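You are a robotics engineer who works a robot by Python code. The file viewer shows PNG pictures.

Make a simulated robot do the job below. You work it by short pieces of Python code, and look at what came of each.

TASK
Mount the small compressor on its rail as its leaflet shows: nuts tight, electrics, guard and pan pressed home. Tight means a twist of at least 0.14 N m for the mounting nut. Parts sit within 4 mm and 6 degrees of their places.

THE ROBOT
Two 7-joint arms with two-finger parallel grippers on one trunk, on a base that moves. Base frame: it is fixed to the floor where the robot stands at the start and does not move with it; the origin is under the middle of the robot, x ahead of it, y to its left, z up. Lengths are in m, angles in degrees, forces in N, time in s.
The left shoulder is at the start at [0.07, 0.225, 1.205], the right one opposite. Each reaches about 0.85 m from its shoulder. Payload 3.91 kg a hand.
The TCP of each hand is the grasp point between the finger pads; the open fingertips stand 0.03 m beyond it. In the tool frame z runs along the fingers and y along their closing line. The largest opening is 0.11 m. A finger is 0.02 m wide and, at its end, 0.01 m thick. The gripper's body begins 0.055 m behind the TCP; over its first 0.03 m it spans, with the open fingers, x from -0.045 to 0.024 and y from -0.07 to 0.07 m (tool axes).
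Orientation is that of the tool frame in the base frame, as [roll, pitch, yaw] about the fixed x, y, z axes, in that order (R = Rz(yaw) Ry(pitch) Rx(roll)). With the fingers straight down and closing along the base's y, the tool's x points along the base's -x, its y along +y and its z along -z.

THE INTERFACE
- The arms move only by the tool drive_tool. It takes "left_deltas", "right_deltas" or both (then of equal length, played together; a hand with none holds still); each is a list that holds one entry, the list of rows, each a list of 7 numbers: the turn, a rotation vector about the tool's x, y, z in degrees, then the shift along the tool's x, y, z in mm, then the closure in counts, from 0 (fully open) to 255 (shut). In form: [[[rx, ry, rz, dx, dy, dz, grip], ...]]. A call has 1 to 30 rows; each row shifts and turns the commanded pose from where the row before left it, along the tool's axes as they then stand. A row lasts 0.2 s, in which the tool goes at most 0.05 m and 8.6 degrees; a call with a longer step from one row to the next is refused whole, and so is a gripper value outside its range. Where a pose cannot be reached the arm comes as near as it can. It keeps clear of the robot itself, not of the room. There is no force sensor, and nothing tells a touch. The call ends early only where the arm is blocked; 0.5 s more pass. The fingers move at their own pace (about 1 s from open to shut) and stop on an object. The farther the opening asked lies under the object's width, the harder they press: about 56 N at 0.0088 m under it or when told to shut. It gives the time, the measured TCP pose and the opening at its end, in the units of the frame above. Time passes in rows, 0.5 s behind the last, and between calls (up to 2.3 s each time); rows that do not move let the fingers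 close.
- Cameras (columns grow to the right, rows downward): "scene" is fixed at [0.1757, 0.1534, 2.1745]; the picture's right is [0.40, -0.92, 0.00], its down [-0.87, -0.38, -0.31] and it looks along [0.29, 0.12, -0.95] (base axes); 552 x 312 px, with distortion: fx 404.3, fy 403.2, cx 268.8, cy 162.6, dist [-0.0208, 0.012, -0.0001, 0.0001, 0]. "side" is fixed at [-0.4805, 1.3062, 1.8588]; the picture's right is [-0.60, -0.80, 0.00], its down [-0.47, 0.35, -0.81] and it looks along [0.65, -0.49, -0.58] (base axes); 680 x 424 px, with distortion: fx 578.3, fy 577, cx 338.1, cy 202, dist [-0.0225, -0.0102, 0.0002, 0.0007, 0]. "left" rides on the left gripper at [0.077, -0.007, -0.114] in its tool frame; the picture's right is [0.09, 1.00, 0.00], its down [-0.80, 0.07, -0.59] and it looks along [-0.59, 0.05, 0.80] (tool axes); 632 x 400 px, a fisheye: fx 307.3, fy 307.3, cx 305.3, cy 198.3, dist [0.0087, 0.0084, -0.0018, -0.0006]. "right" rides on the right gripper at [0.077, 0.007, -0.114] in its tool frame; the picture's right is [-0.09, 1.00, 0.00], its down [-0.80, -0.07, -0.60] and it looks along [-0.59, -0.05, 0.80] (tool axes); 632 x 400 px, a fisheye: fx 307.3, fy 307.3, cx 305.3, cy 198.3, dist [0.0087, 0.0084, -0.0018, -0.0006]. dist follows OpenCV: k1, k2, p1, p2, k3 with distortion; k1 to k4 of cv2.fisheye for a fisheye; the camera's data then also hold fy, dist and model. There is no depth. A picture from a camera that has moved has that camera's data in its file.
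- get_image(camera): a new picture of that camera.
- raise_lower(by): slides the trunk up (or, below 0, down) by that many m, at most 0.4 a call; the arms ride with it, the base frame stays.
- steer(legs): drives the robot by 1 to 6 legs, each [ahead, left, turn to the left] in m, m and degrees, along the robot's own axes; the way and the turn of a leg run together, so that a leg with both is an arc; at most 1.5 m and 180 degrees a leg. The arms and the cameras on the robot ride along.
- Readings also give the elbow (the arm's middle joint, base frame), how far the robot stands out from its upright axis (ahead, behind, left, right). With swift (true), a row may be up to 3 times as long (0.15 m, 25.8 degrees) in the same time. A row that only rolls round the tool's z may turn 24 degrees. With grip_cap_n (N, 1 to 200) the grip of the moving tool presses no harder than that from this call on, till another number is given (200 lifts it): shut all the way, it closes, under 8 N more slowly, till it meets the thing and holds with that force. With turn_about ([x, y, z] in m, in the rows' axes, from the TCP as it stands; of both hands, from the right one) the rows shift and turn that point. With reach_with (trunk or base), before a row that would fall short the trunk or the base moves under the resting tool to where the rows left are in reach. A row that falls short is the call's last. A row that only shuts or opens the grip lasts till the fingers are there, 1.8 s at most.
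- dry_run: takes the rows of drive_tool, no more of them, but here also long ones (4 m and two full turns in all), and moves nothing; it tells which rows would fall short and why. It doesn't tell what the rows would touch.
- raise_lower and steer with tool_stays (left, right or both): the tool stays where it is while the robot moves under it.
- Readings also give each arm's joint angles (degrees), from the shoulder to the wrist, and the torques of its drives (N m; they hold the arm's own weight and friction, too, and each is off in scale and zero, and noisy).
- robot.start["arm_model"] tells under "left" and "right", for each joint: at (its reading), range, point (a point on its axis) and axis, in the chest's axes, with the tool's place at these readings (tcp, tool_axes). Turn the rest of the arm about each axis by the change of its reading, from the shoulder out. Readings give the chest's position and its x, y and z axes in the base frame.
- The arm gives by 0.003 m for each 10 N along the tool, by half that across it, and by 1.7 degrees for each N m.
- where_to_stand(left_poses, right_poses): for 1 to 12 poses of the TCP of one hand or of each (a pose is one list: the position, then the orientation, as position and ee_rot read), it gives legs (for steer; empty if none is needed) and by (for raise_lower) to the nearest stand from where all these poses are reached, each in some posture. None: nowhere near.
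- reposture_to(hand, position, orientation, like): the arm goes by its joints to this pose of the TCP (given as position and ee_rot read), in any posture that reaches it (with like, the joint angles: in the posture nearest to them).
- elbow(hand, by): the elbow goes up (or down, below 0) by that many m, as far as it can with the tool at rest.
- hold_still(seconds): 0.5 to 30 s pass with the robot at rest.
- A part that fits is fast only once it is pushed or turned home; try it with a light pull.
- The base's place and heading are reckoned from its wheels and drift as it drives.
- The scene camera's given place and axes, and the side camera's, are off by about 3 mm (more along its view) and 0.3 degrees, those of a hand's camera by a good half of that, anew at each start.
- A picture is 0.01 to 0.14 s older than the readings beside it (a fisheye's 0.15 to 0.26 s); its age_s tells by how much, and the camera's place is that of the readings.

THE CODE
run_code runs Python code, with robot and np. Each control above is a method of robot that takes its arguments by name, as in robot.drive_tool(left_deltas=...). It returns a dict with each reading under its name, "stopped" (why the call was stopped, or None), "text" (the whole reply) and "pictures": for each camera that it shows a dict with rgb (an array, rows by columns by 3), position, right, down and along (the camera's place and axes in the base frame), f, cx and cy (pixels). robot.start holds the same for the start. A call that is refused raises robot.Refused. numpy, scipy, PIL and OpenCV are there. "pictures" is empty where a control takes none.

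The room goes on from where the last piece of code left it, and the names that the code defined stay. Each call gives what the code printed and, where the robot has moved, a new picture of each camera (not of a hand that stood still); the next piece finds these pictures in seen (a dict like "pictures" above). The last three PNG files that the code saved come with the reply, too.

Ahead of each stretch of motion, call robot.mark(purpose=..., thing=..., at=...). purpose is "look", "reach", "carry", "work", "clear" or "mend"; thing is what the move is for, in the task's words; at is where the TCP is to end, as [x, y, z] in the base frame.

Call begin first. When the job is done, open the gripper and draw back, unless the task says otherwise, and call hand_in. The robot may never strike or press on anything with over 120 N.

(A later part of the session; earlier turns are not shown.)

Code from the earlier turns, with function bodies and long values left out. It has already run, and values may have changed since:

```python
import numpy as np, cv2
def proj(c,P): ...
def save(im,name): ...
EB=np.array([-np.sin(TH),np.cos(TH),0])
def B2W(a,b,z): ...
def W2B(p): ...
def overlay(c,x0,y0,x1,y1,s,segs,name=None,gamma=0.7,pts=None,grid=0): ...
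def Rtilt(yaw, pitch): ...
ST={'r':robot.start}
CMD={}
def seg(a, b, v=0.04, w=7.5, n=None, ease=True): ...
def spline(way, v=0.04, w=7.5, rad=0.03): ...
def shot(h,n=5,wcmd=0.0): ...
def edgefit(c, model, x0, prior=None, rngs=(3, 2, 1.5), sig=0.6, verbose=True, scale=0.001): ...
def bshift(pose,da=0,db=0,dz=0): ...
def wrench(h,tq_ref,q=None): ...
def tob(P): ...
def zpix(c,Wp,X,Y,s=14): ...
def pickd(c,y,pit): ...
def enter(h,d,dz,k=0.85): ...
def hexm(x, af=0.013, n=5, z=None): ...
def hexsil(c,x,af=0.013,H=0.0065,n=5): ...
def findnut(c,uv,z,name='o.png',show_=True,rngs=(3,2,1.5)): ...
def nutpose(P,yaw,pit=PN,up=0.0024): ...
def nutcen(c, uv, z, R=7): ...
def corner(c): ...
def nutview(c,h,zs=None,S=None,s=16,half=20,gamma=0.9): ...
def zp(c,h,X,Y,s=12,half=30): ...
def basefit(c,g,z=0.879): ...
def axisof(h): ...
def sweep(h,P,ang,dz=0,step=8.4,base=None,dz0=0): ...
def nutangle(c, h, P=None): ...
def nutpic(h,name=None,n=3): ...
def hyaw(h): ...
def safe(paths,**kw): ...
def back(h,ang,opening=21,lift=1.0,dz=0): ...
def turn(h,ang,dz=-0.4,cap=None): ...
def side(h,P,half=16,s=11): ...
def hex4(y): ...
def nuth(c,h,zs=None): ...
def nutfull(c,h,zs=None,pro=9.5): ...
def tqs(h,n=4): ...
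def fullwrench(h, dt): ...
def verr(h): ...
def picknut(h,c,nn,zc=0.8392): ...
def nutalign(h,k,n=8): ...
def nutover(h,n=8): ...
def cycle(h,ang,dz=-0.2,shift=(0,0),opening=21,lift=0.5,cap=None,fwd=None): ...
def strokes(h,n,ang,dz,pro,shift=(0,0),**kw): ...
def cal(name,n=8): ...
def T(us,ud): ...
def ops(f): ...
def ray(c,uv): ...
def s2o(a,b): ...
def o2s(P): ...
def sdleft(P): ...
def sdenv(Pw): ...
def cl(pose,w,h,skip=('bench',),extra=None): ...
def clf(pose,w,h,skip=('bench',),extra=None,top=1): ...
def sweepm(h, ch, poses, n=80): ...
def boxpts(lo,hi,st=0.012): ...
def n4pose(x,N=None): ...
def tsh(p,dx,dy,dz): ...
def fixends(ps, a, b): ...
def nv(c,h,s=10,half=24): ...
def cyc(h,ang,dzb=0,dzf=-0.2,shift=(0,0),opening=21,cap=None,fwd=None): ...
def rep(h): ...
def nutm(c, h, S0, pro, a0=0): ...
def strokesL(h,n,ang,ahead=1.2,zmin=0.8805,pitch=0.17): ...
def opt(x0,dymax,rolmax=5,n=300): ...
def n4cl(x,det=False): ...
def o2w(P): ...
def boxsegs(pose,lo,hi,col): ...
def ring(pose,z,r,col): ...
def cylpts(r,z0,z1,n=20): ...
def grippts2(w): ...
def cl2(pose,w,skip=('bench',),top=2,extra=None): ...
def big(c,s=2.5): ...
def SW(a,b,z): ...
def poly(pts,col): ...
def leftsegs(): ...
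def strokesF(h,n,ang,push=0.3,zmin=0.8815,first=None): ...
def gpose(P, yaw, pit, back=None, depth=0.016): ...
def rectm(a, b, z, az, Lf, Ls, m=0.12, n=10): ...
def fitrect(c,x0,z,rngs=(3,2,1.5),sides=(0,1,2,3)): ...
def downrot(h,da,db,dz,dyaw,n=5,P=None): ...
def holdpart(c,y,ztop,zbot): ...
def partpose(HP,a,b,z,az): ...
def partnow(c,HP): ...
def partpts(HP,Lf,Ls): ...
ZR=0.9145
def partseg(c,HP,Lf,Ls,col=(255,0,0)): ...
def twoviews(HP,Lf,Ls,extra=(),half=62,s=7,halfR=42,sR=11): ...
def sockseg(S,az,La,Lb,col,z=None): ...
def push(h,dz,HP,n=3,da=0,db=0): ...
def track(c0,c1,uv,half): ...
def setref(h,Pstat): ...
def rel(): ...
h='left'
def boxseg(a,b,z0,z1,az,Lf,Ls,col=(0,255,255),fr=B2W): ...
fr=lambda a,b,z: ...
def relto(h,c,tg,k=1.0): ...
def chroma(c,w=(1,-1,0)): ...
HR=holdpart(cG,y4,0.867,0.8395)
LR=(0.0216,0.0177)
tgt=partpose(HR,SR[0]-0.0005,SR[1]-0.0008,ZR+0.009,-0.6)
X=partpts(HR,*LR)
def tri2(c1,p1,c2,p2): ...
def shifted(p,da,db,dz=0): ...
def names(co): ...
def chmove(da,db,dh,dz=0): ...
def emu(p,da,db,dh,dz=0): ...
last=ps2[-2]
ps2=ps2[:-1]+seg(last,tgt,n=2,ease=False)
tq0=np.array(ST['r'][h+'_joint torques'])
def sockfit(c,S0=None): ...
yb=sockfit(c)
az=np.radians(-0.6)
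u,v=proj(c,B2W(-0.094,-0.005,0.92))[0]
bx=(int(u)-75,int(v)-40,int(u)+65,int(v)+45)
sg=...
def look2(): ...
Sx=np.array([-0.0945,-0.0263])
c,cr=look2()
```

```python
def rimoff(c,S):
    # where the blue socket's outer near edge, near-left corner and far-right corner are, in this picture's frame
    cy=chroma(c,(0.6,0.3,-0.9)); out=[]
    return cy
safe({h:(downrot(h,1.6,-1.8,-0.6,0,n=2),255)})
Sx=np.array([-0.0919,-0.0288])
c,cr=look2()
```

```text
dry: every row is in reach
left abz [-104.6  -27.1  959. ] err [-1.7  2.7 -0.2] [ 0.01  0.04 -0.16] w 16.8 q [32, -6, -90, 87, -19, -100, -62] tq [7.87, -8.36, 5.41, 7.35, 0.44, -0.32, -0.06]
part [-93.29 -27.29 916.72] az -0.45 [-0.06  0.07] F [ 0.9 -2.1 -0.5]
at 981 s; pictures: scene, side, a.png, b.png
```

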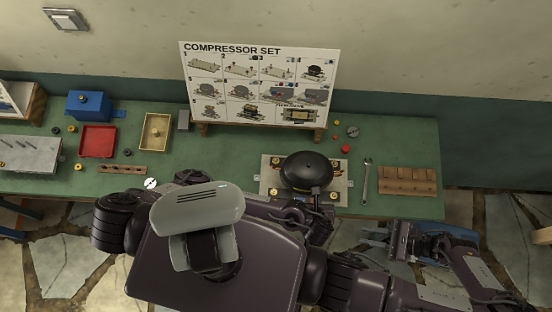

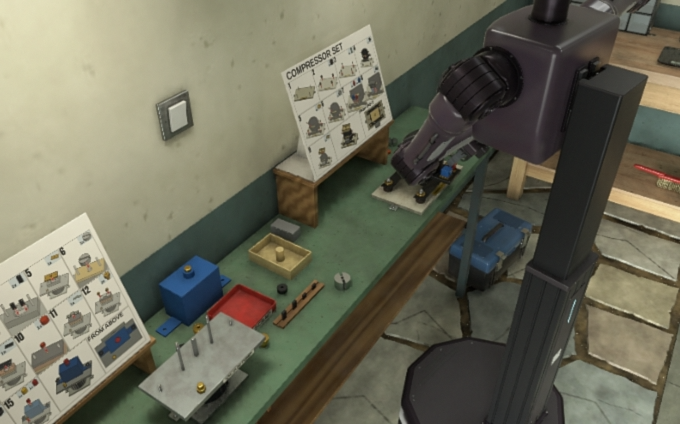

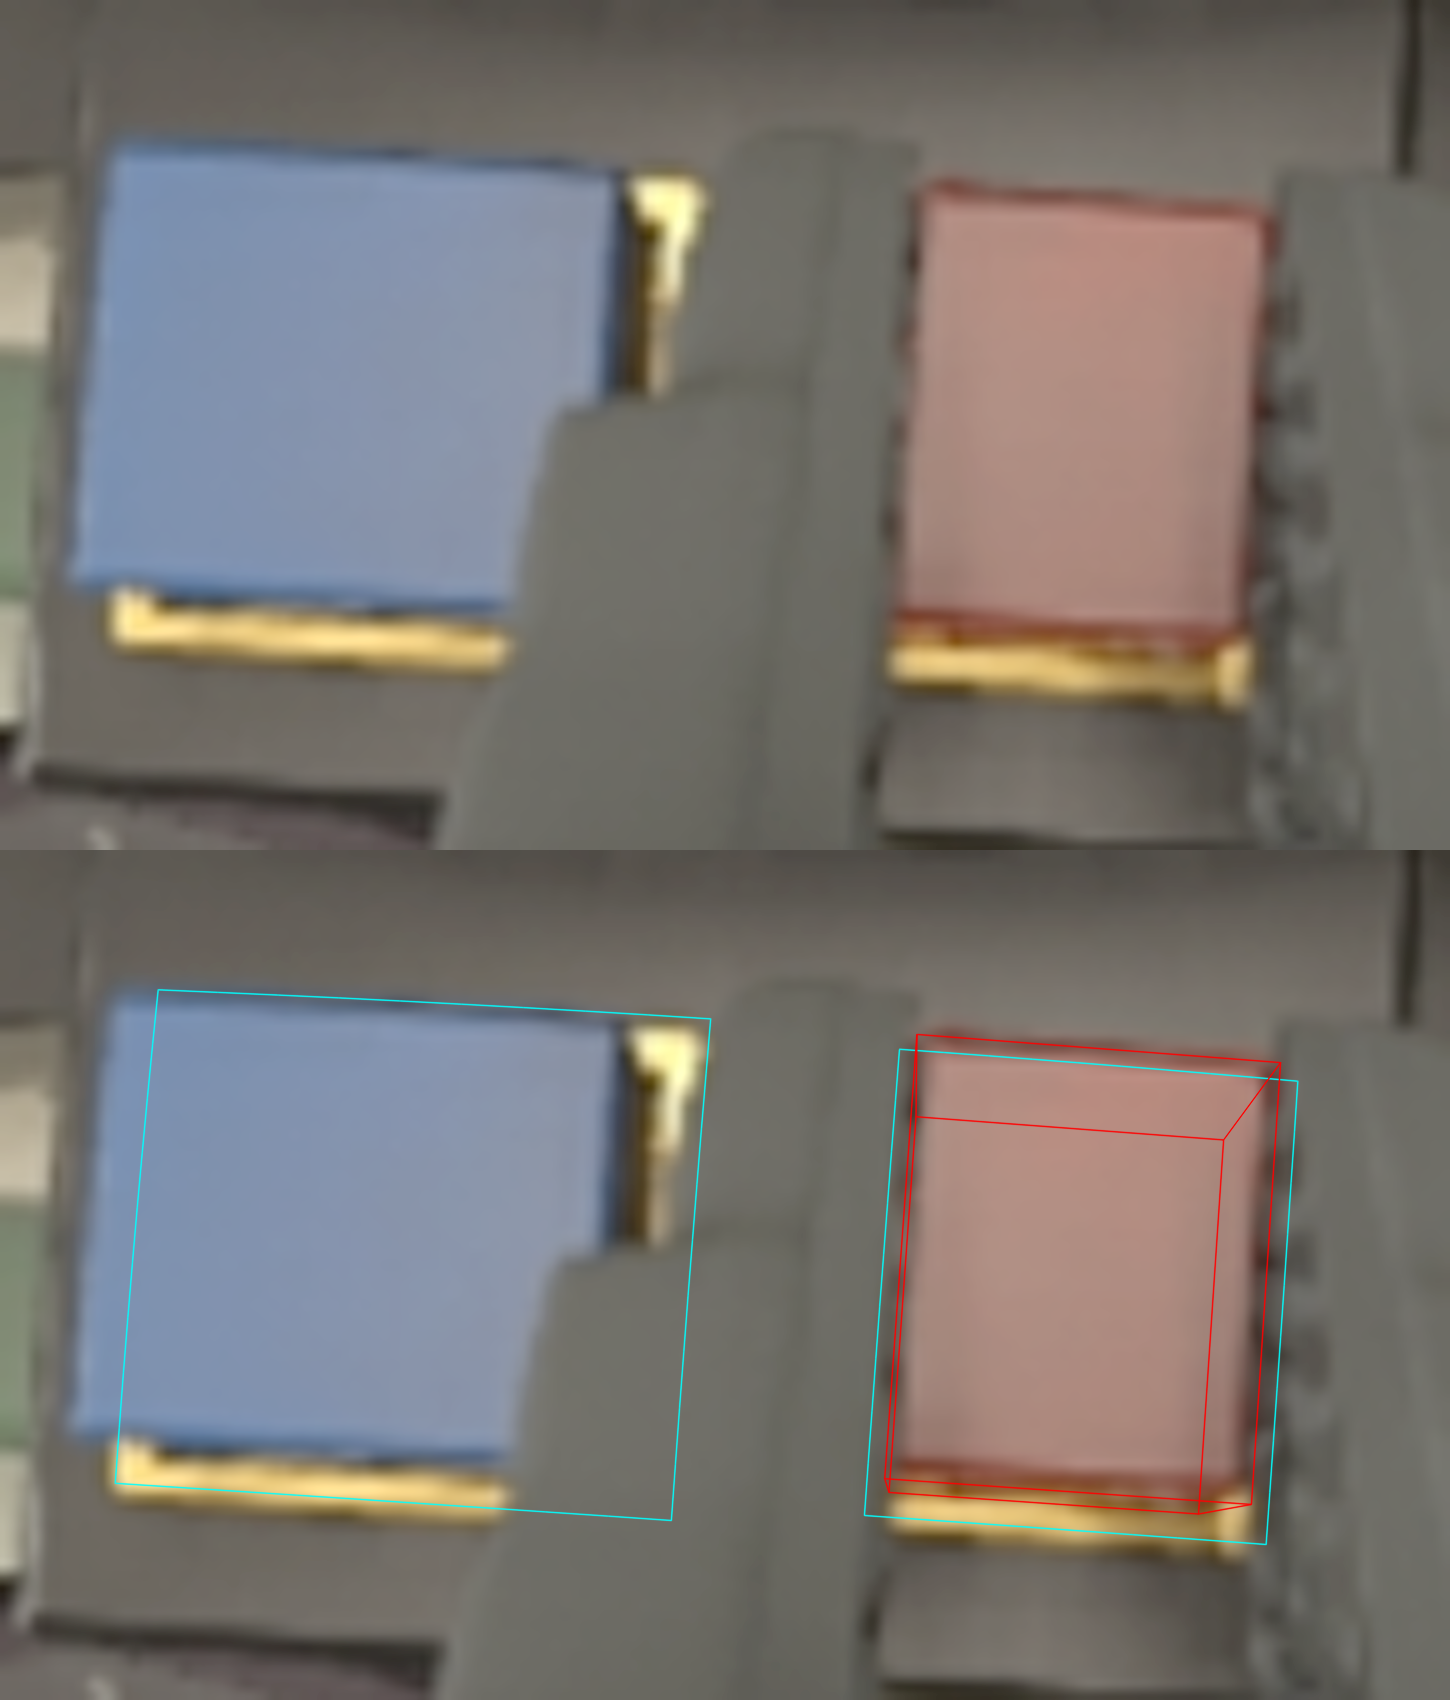

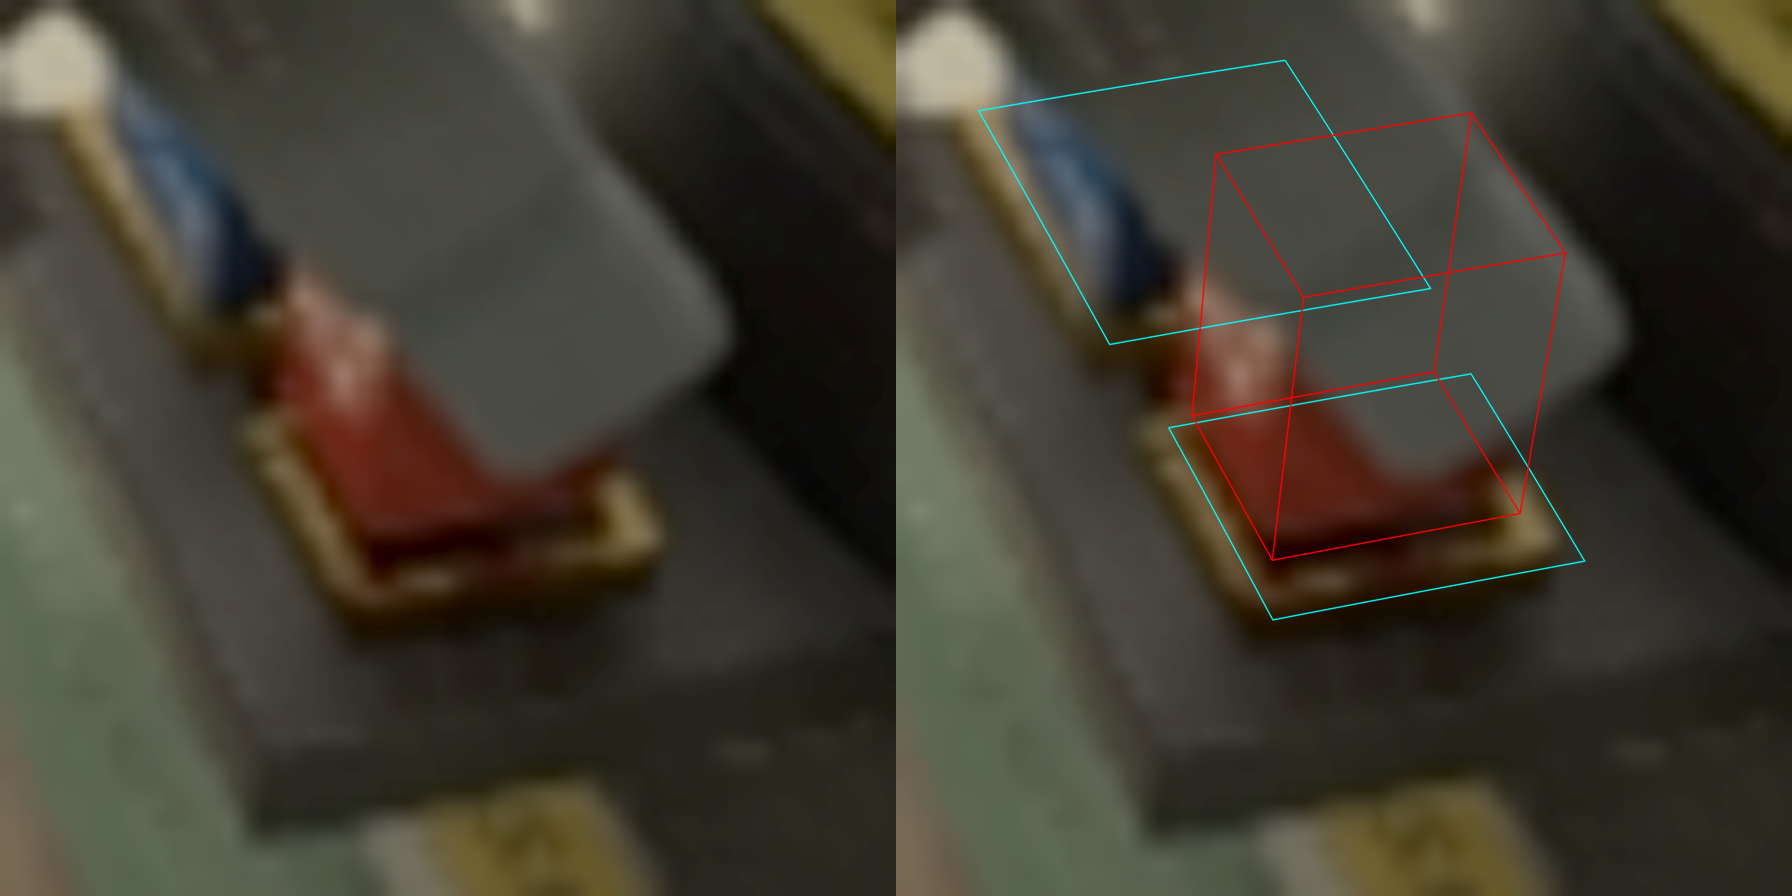

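```python
def setref2(h,Pstat,off=(0.0,0.019,0.018)):
    cr=shot('right',n=10); c=shot(h,n=2); p,R=c['tool']; s=1 if R[:,1]@EB<0 else -1; F=p+R@np.array([off[0],s*off[1],off[2]]); ST['ref']=(cr,proj(cr,F)[0],proj(cr,B2W(*Pstat))[0],F); return cr
crr=setref2(h,(-0.116,-0.047,0.9095),off=(0.0,0.019,0.012))
robot.mark(purpose='work',thing='red overload',at=bshift(CMD[h],0.2,-0.9,-7)[0].round(4).tolist())
safe({h:([bshift(CMD[h],0.2,-0.9,-0.2)]+[bshift(CMD[h],0.2,-0.9,-z) for z in(1.5,3.5,5.5,6.5)],255)})
c,cr=look2(); rel(); print(ST['ref'][1:3])
```

```text
dry: every row is in reach
left abz [-103.6  -28.2  956.1] err [-0.9  2.5  3.4] [ 0.13  0.44 -0.32] w 16.8 q [32, -6, -90, 86, -18, -99, -61] tq [5.4, -7.05, 3.1, 5.35, 0.35, 0.68, 0.0]
part [-92.21 -28.49 913.66] az -0.31 [-0.42  0.14] F [ -0.6  -4.9 -10.1]
      finger moved a 1.49 z -3.02  (0.92 0.98)
(array([386.31238448,  94.0034596 ]), array([367.51944209, 124.95002935]))
at 982 s; pictures: scene, left, side, a.png, b.png
```

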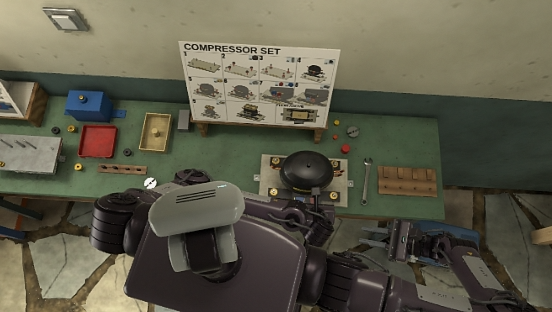

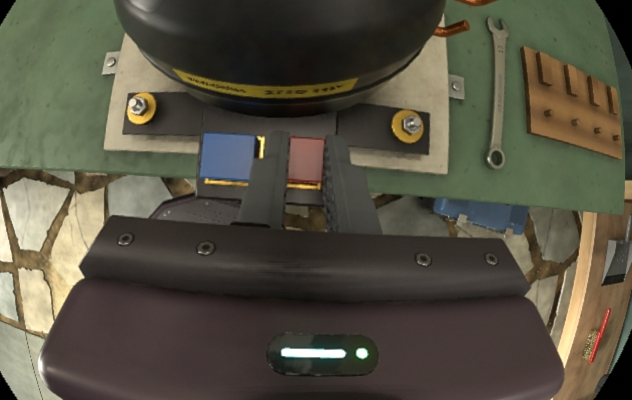

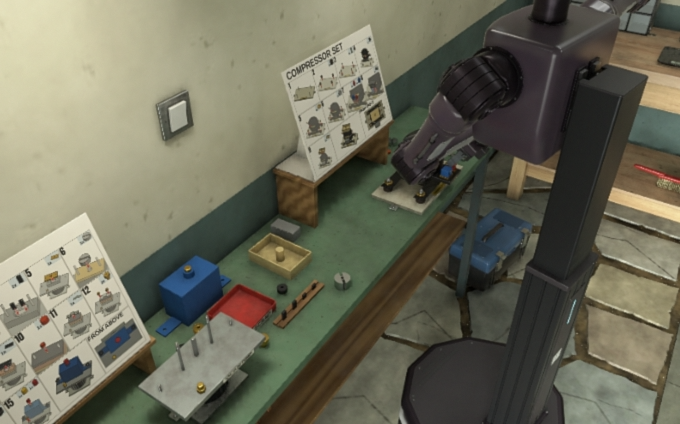

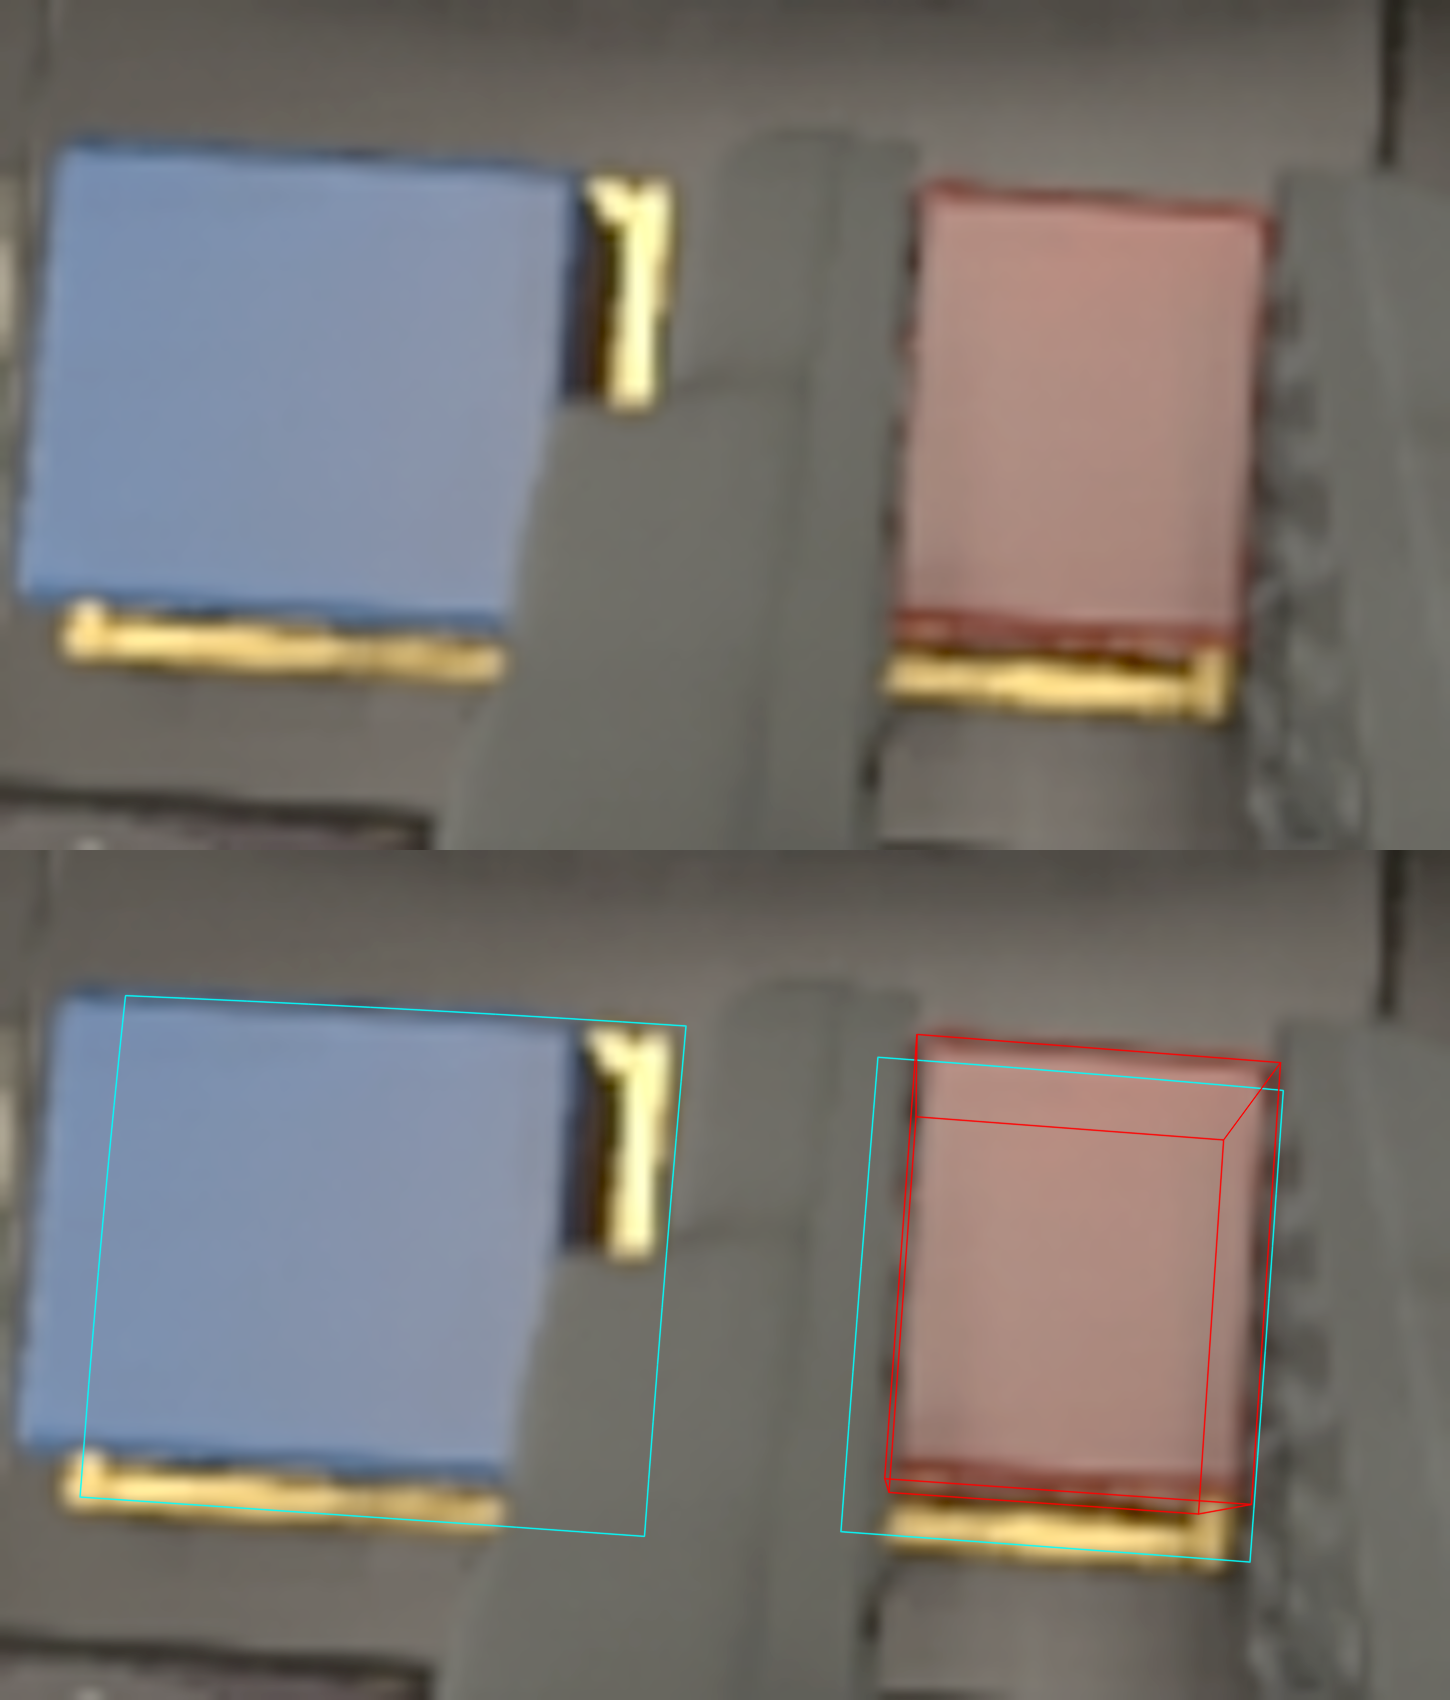

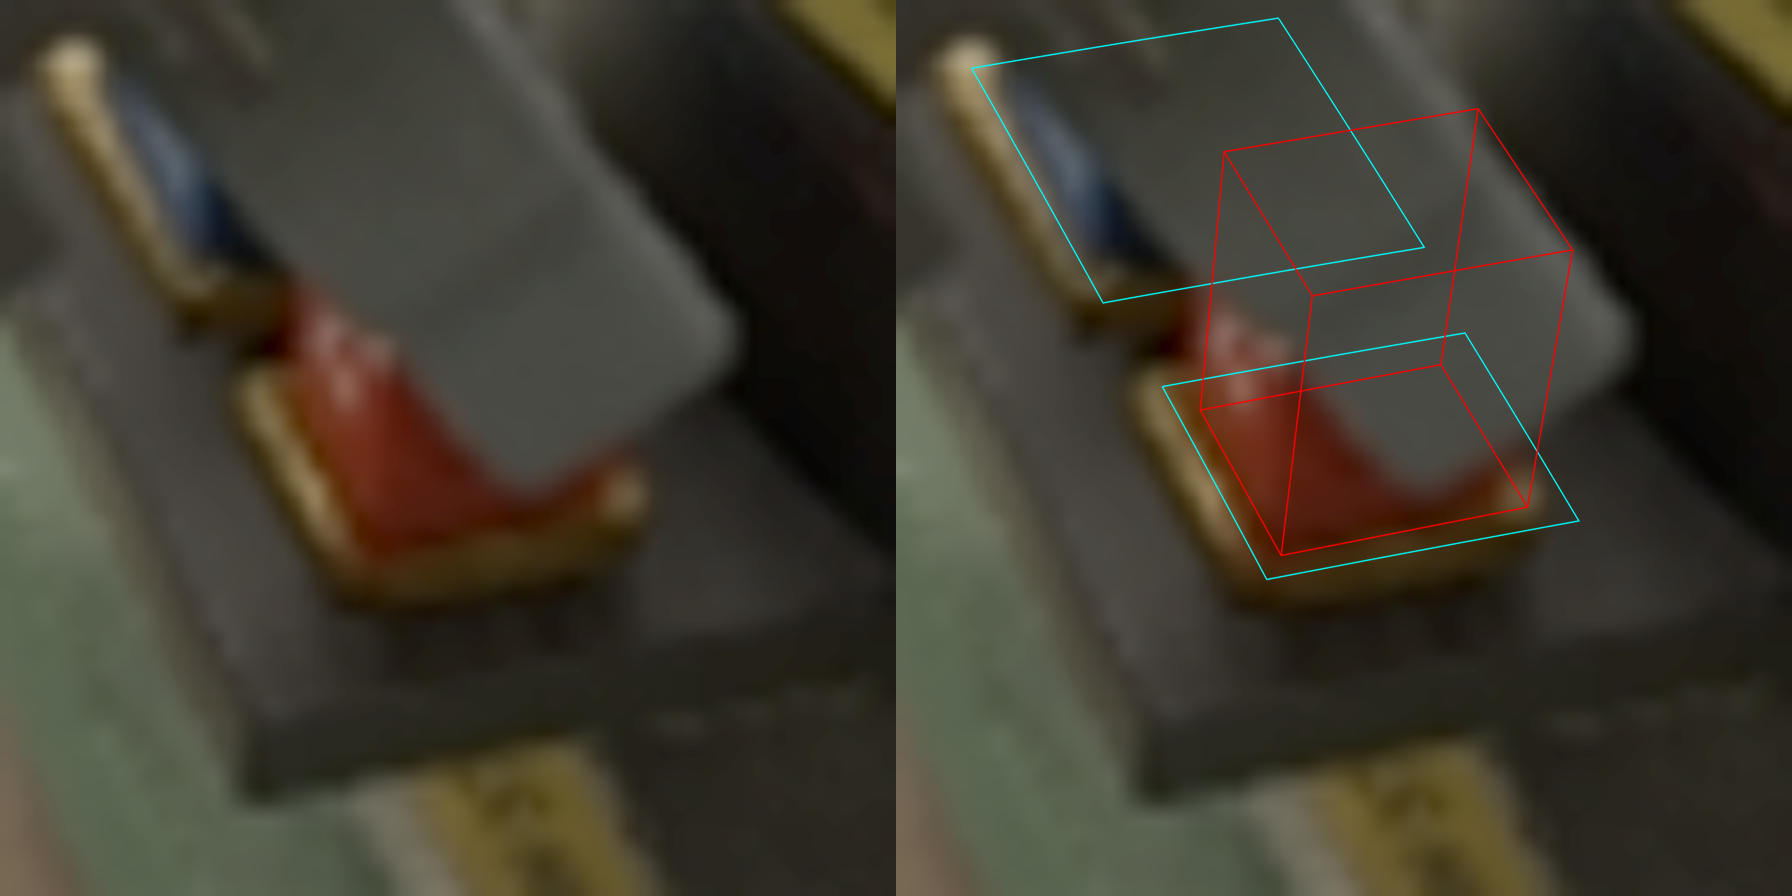

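```python
safe({h:([bshift(CMD[h],0,0,1.8),bshift(CMD[h],-0.3,0.8,2.0),bshift(CMD[h],-0.6,1.6,2.0),bshift(CMD[h],-0.6,1.6,1.6)],255)})
c,cr=look2(); rel()
```

```text
dry: every row is in reach
left abz [-103.4  -26.8  954.5] err [-0.1  2.3  0.2] [-0.07  0.14 -0.32] w 16.8 q [32, -6, -90, 87, -19, -99, -62] tq [7.64, -7.97, 4.97, 7.71, 0.42, -0.49, -0.02]
part [-92.23 -27.45 912.2 ] az -0.44 [-0.15  0.23] F [-0.1  0.1  0.5]
      finger moved a 0.79 z -3.04  (0.88 0.96)
at 983 s; pictures: scene, side, a.png, b.png
```

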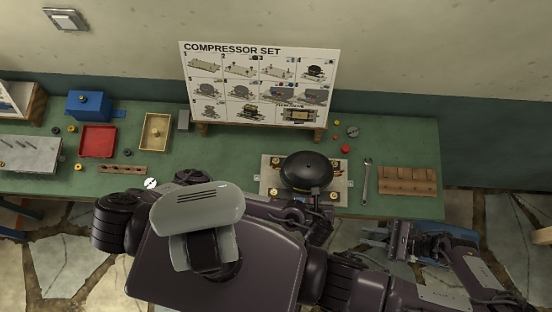

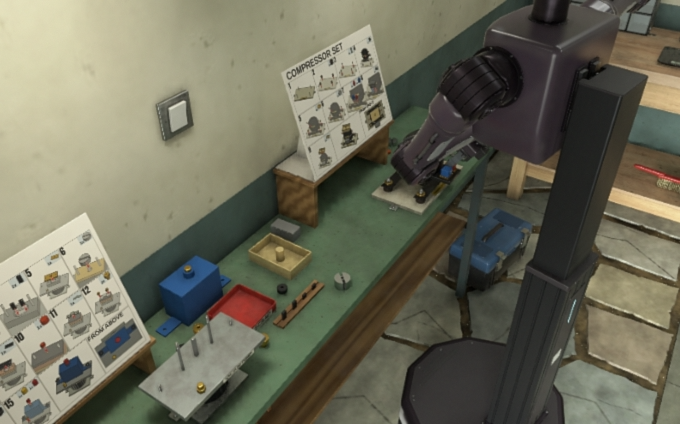

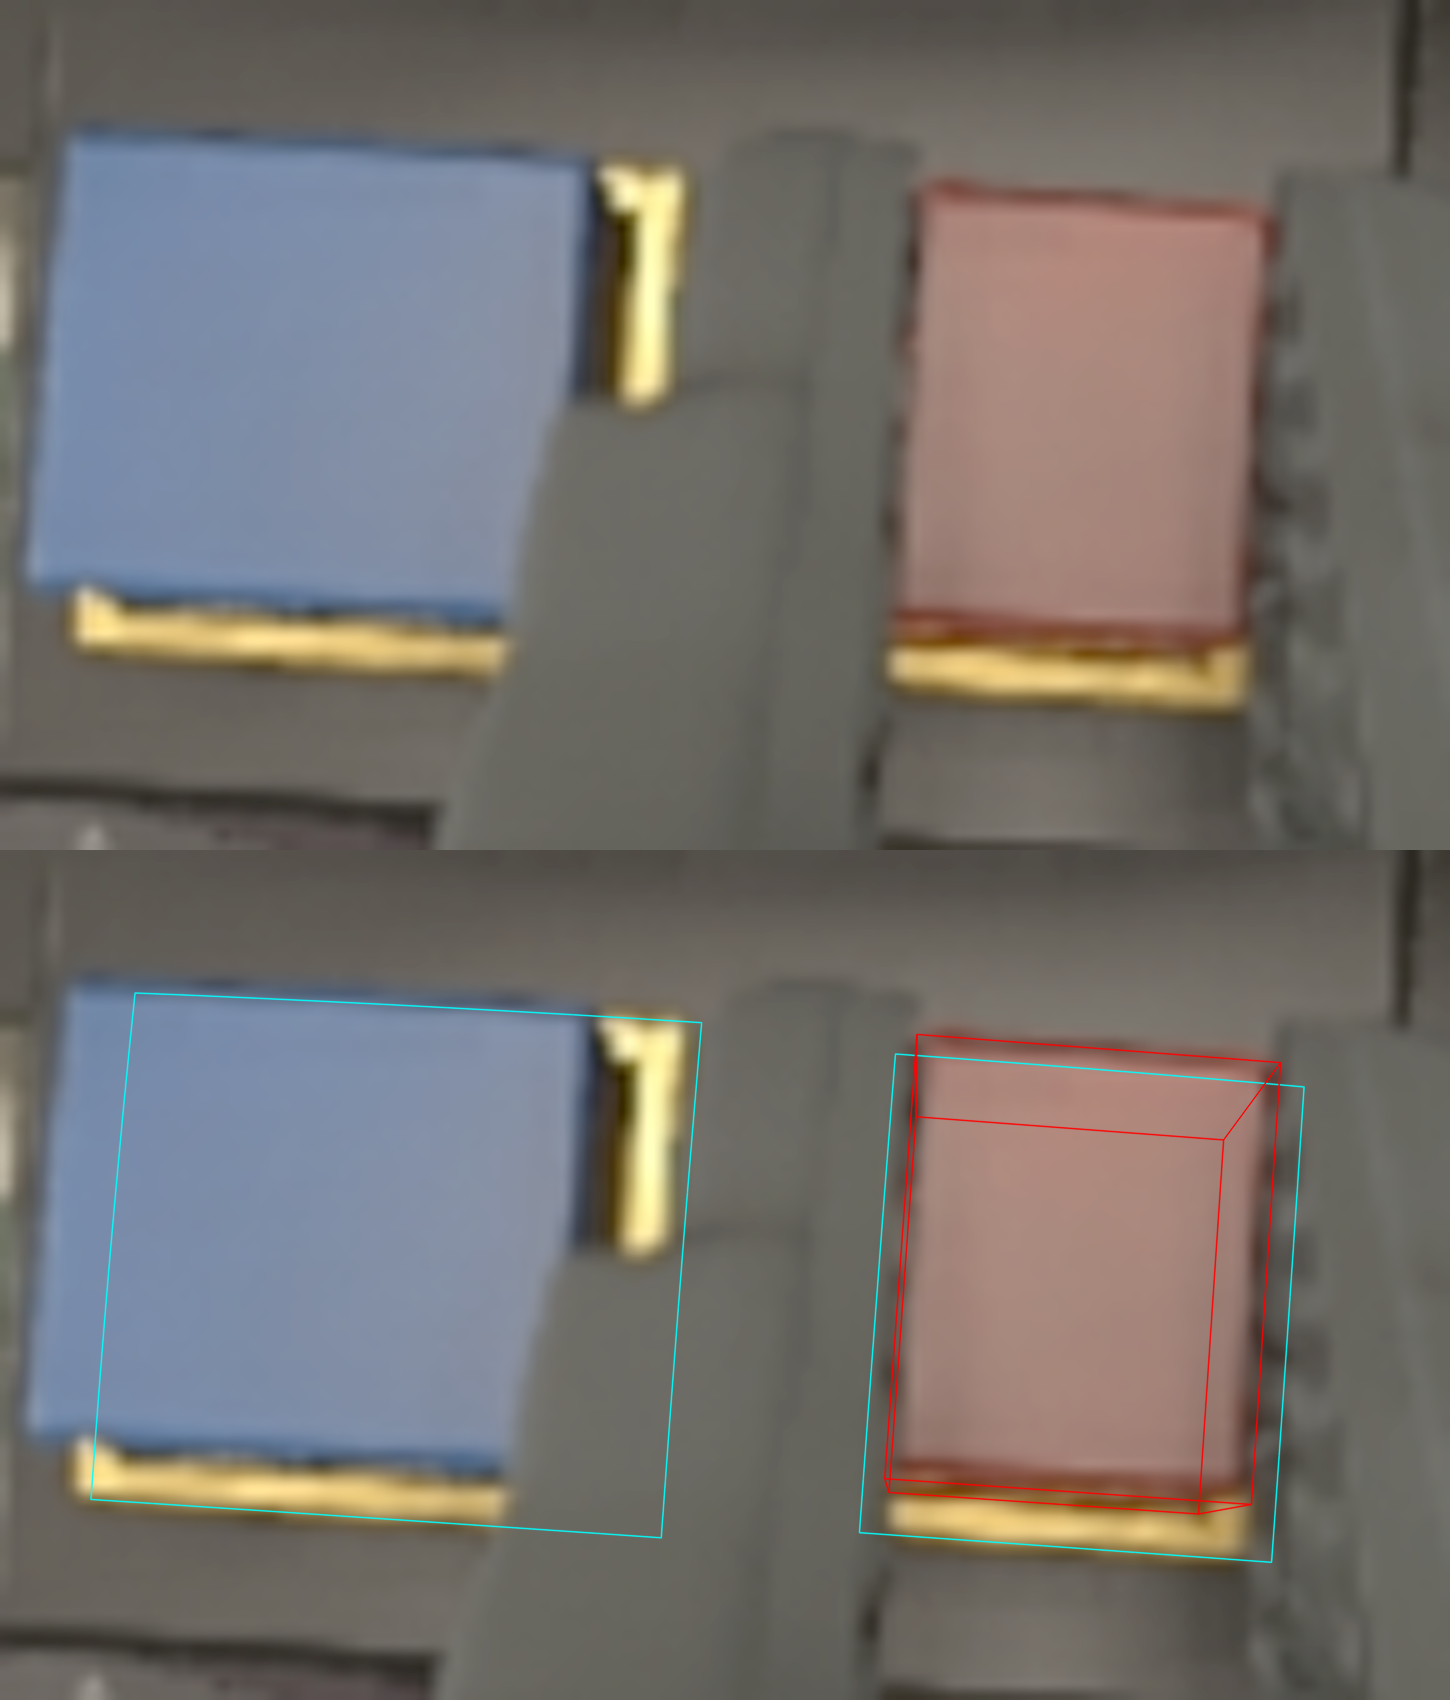

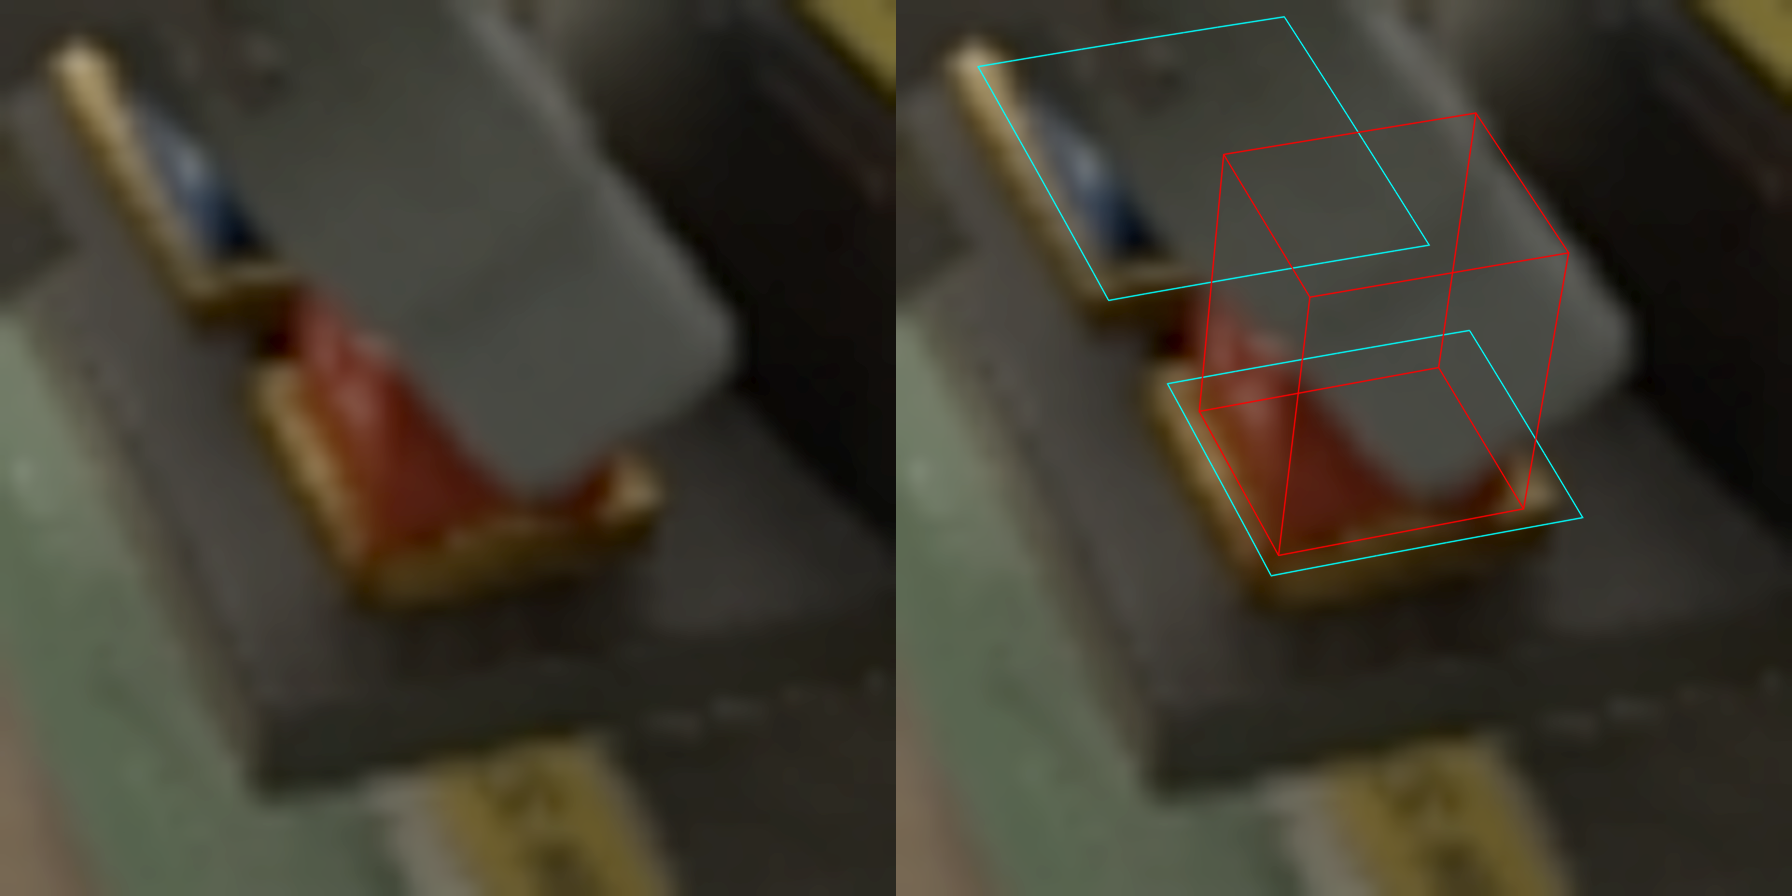

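```python
c=push(h,-5.5,HR,n=3); rel()
assert partnow(c,HR)[0][2]<0.9115
c=push(h,-7,HR,n=3); rel()
c,cr=look2()
```

```text
dry: every row is in reach
left abz [-104.8  -26.8  951.8] err [-1.5  2.4  3. ] [-0.03  0.14 -0.24] w 16.8 q [32, -6, -90, 86, -19, -99, -61] tq [5.93, -7.02, 4.43, 6.28, 0.33, -0.06, 0.06]
    part [-93.9 -26.8 909.1] aim z 906.0 az -0.5 tilt [-0.1  0.1] F [-0.5 -1.5 -5.1]
      finger moved a 1.24 z -6.68  (0.84 0.97)
dry: every row is in reach
left abz [-104.9  -26.8  951.7] err [-1.6  2.3  9.9] [-0.    0.34  0.01] w 16.8 q [32, -6, -90, 85, -19, -99, -61] tq [1.03, -2.57, 0.92, 1.8, -0.03, 1.98, 0.1]
    part [-93.7 -27.5 908.9] aim z 899.0 az -0.6 tilt [-0.3 -0. ] F [ -1.6  -5.6 -24.9]
      finger moved a 0.90 z -8.47  (0.82 0.94)
part [-93.65 -27.47 908.92] az -0.58 [-0.3 -0. ] F [ -1.6  -5.6 -24.9]
at 984 s; pictures: scene, left, side, a.png, b.png
```

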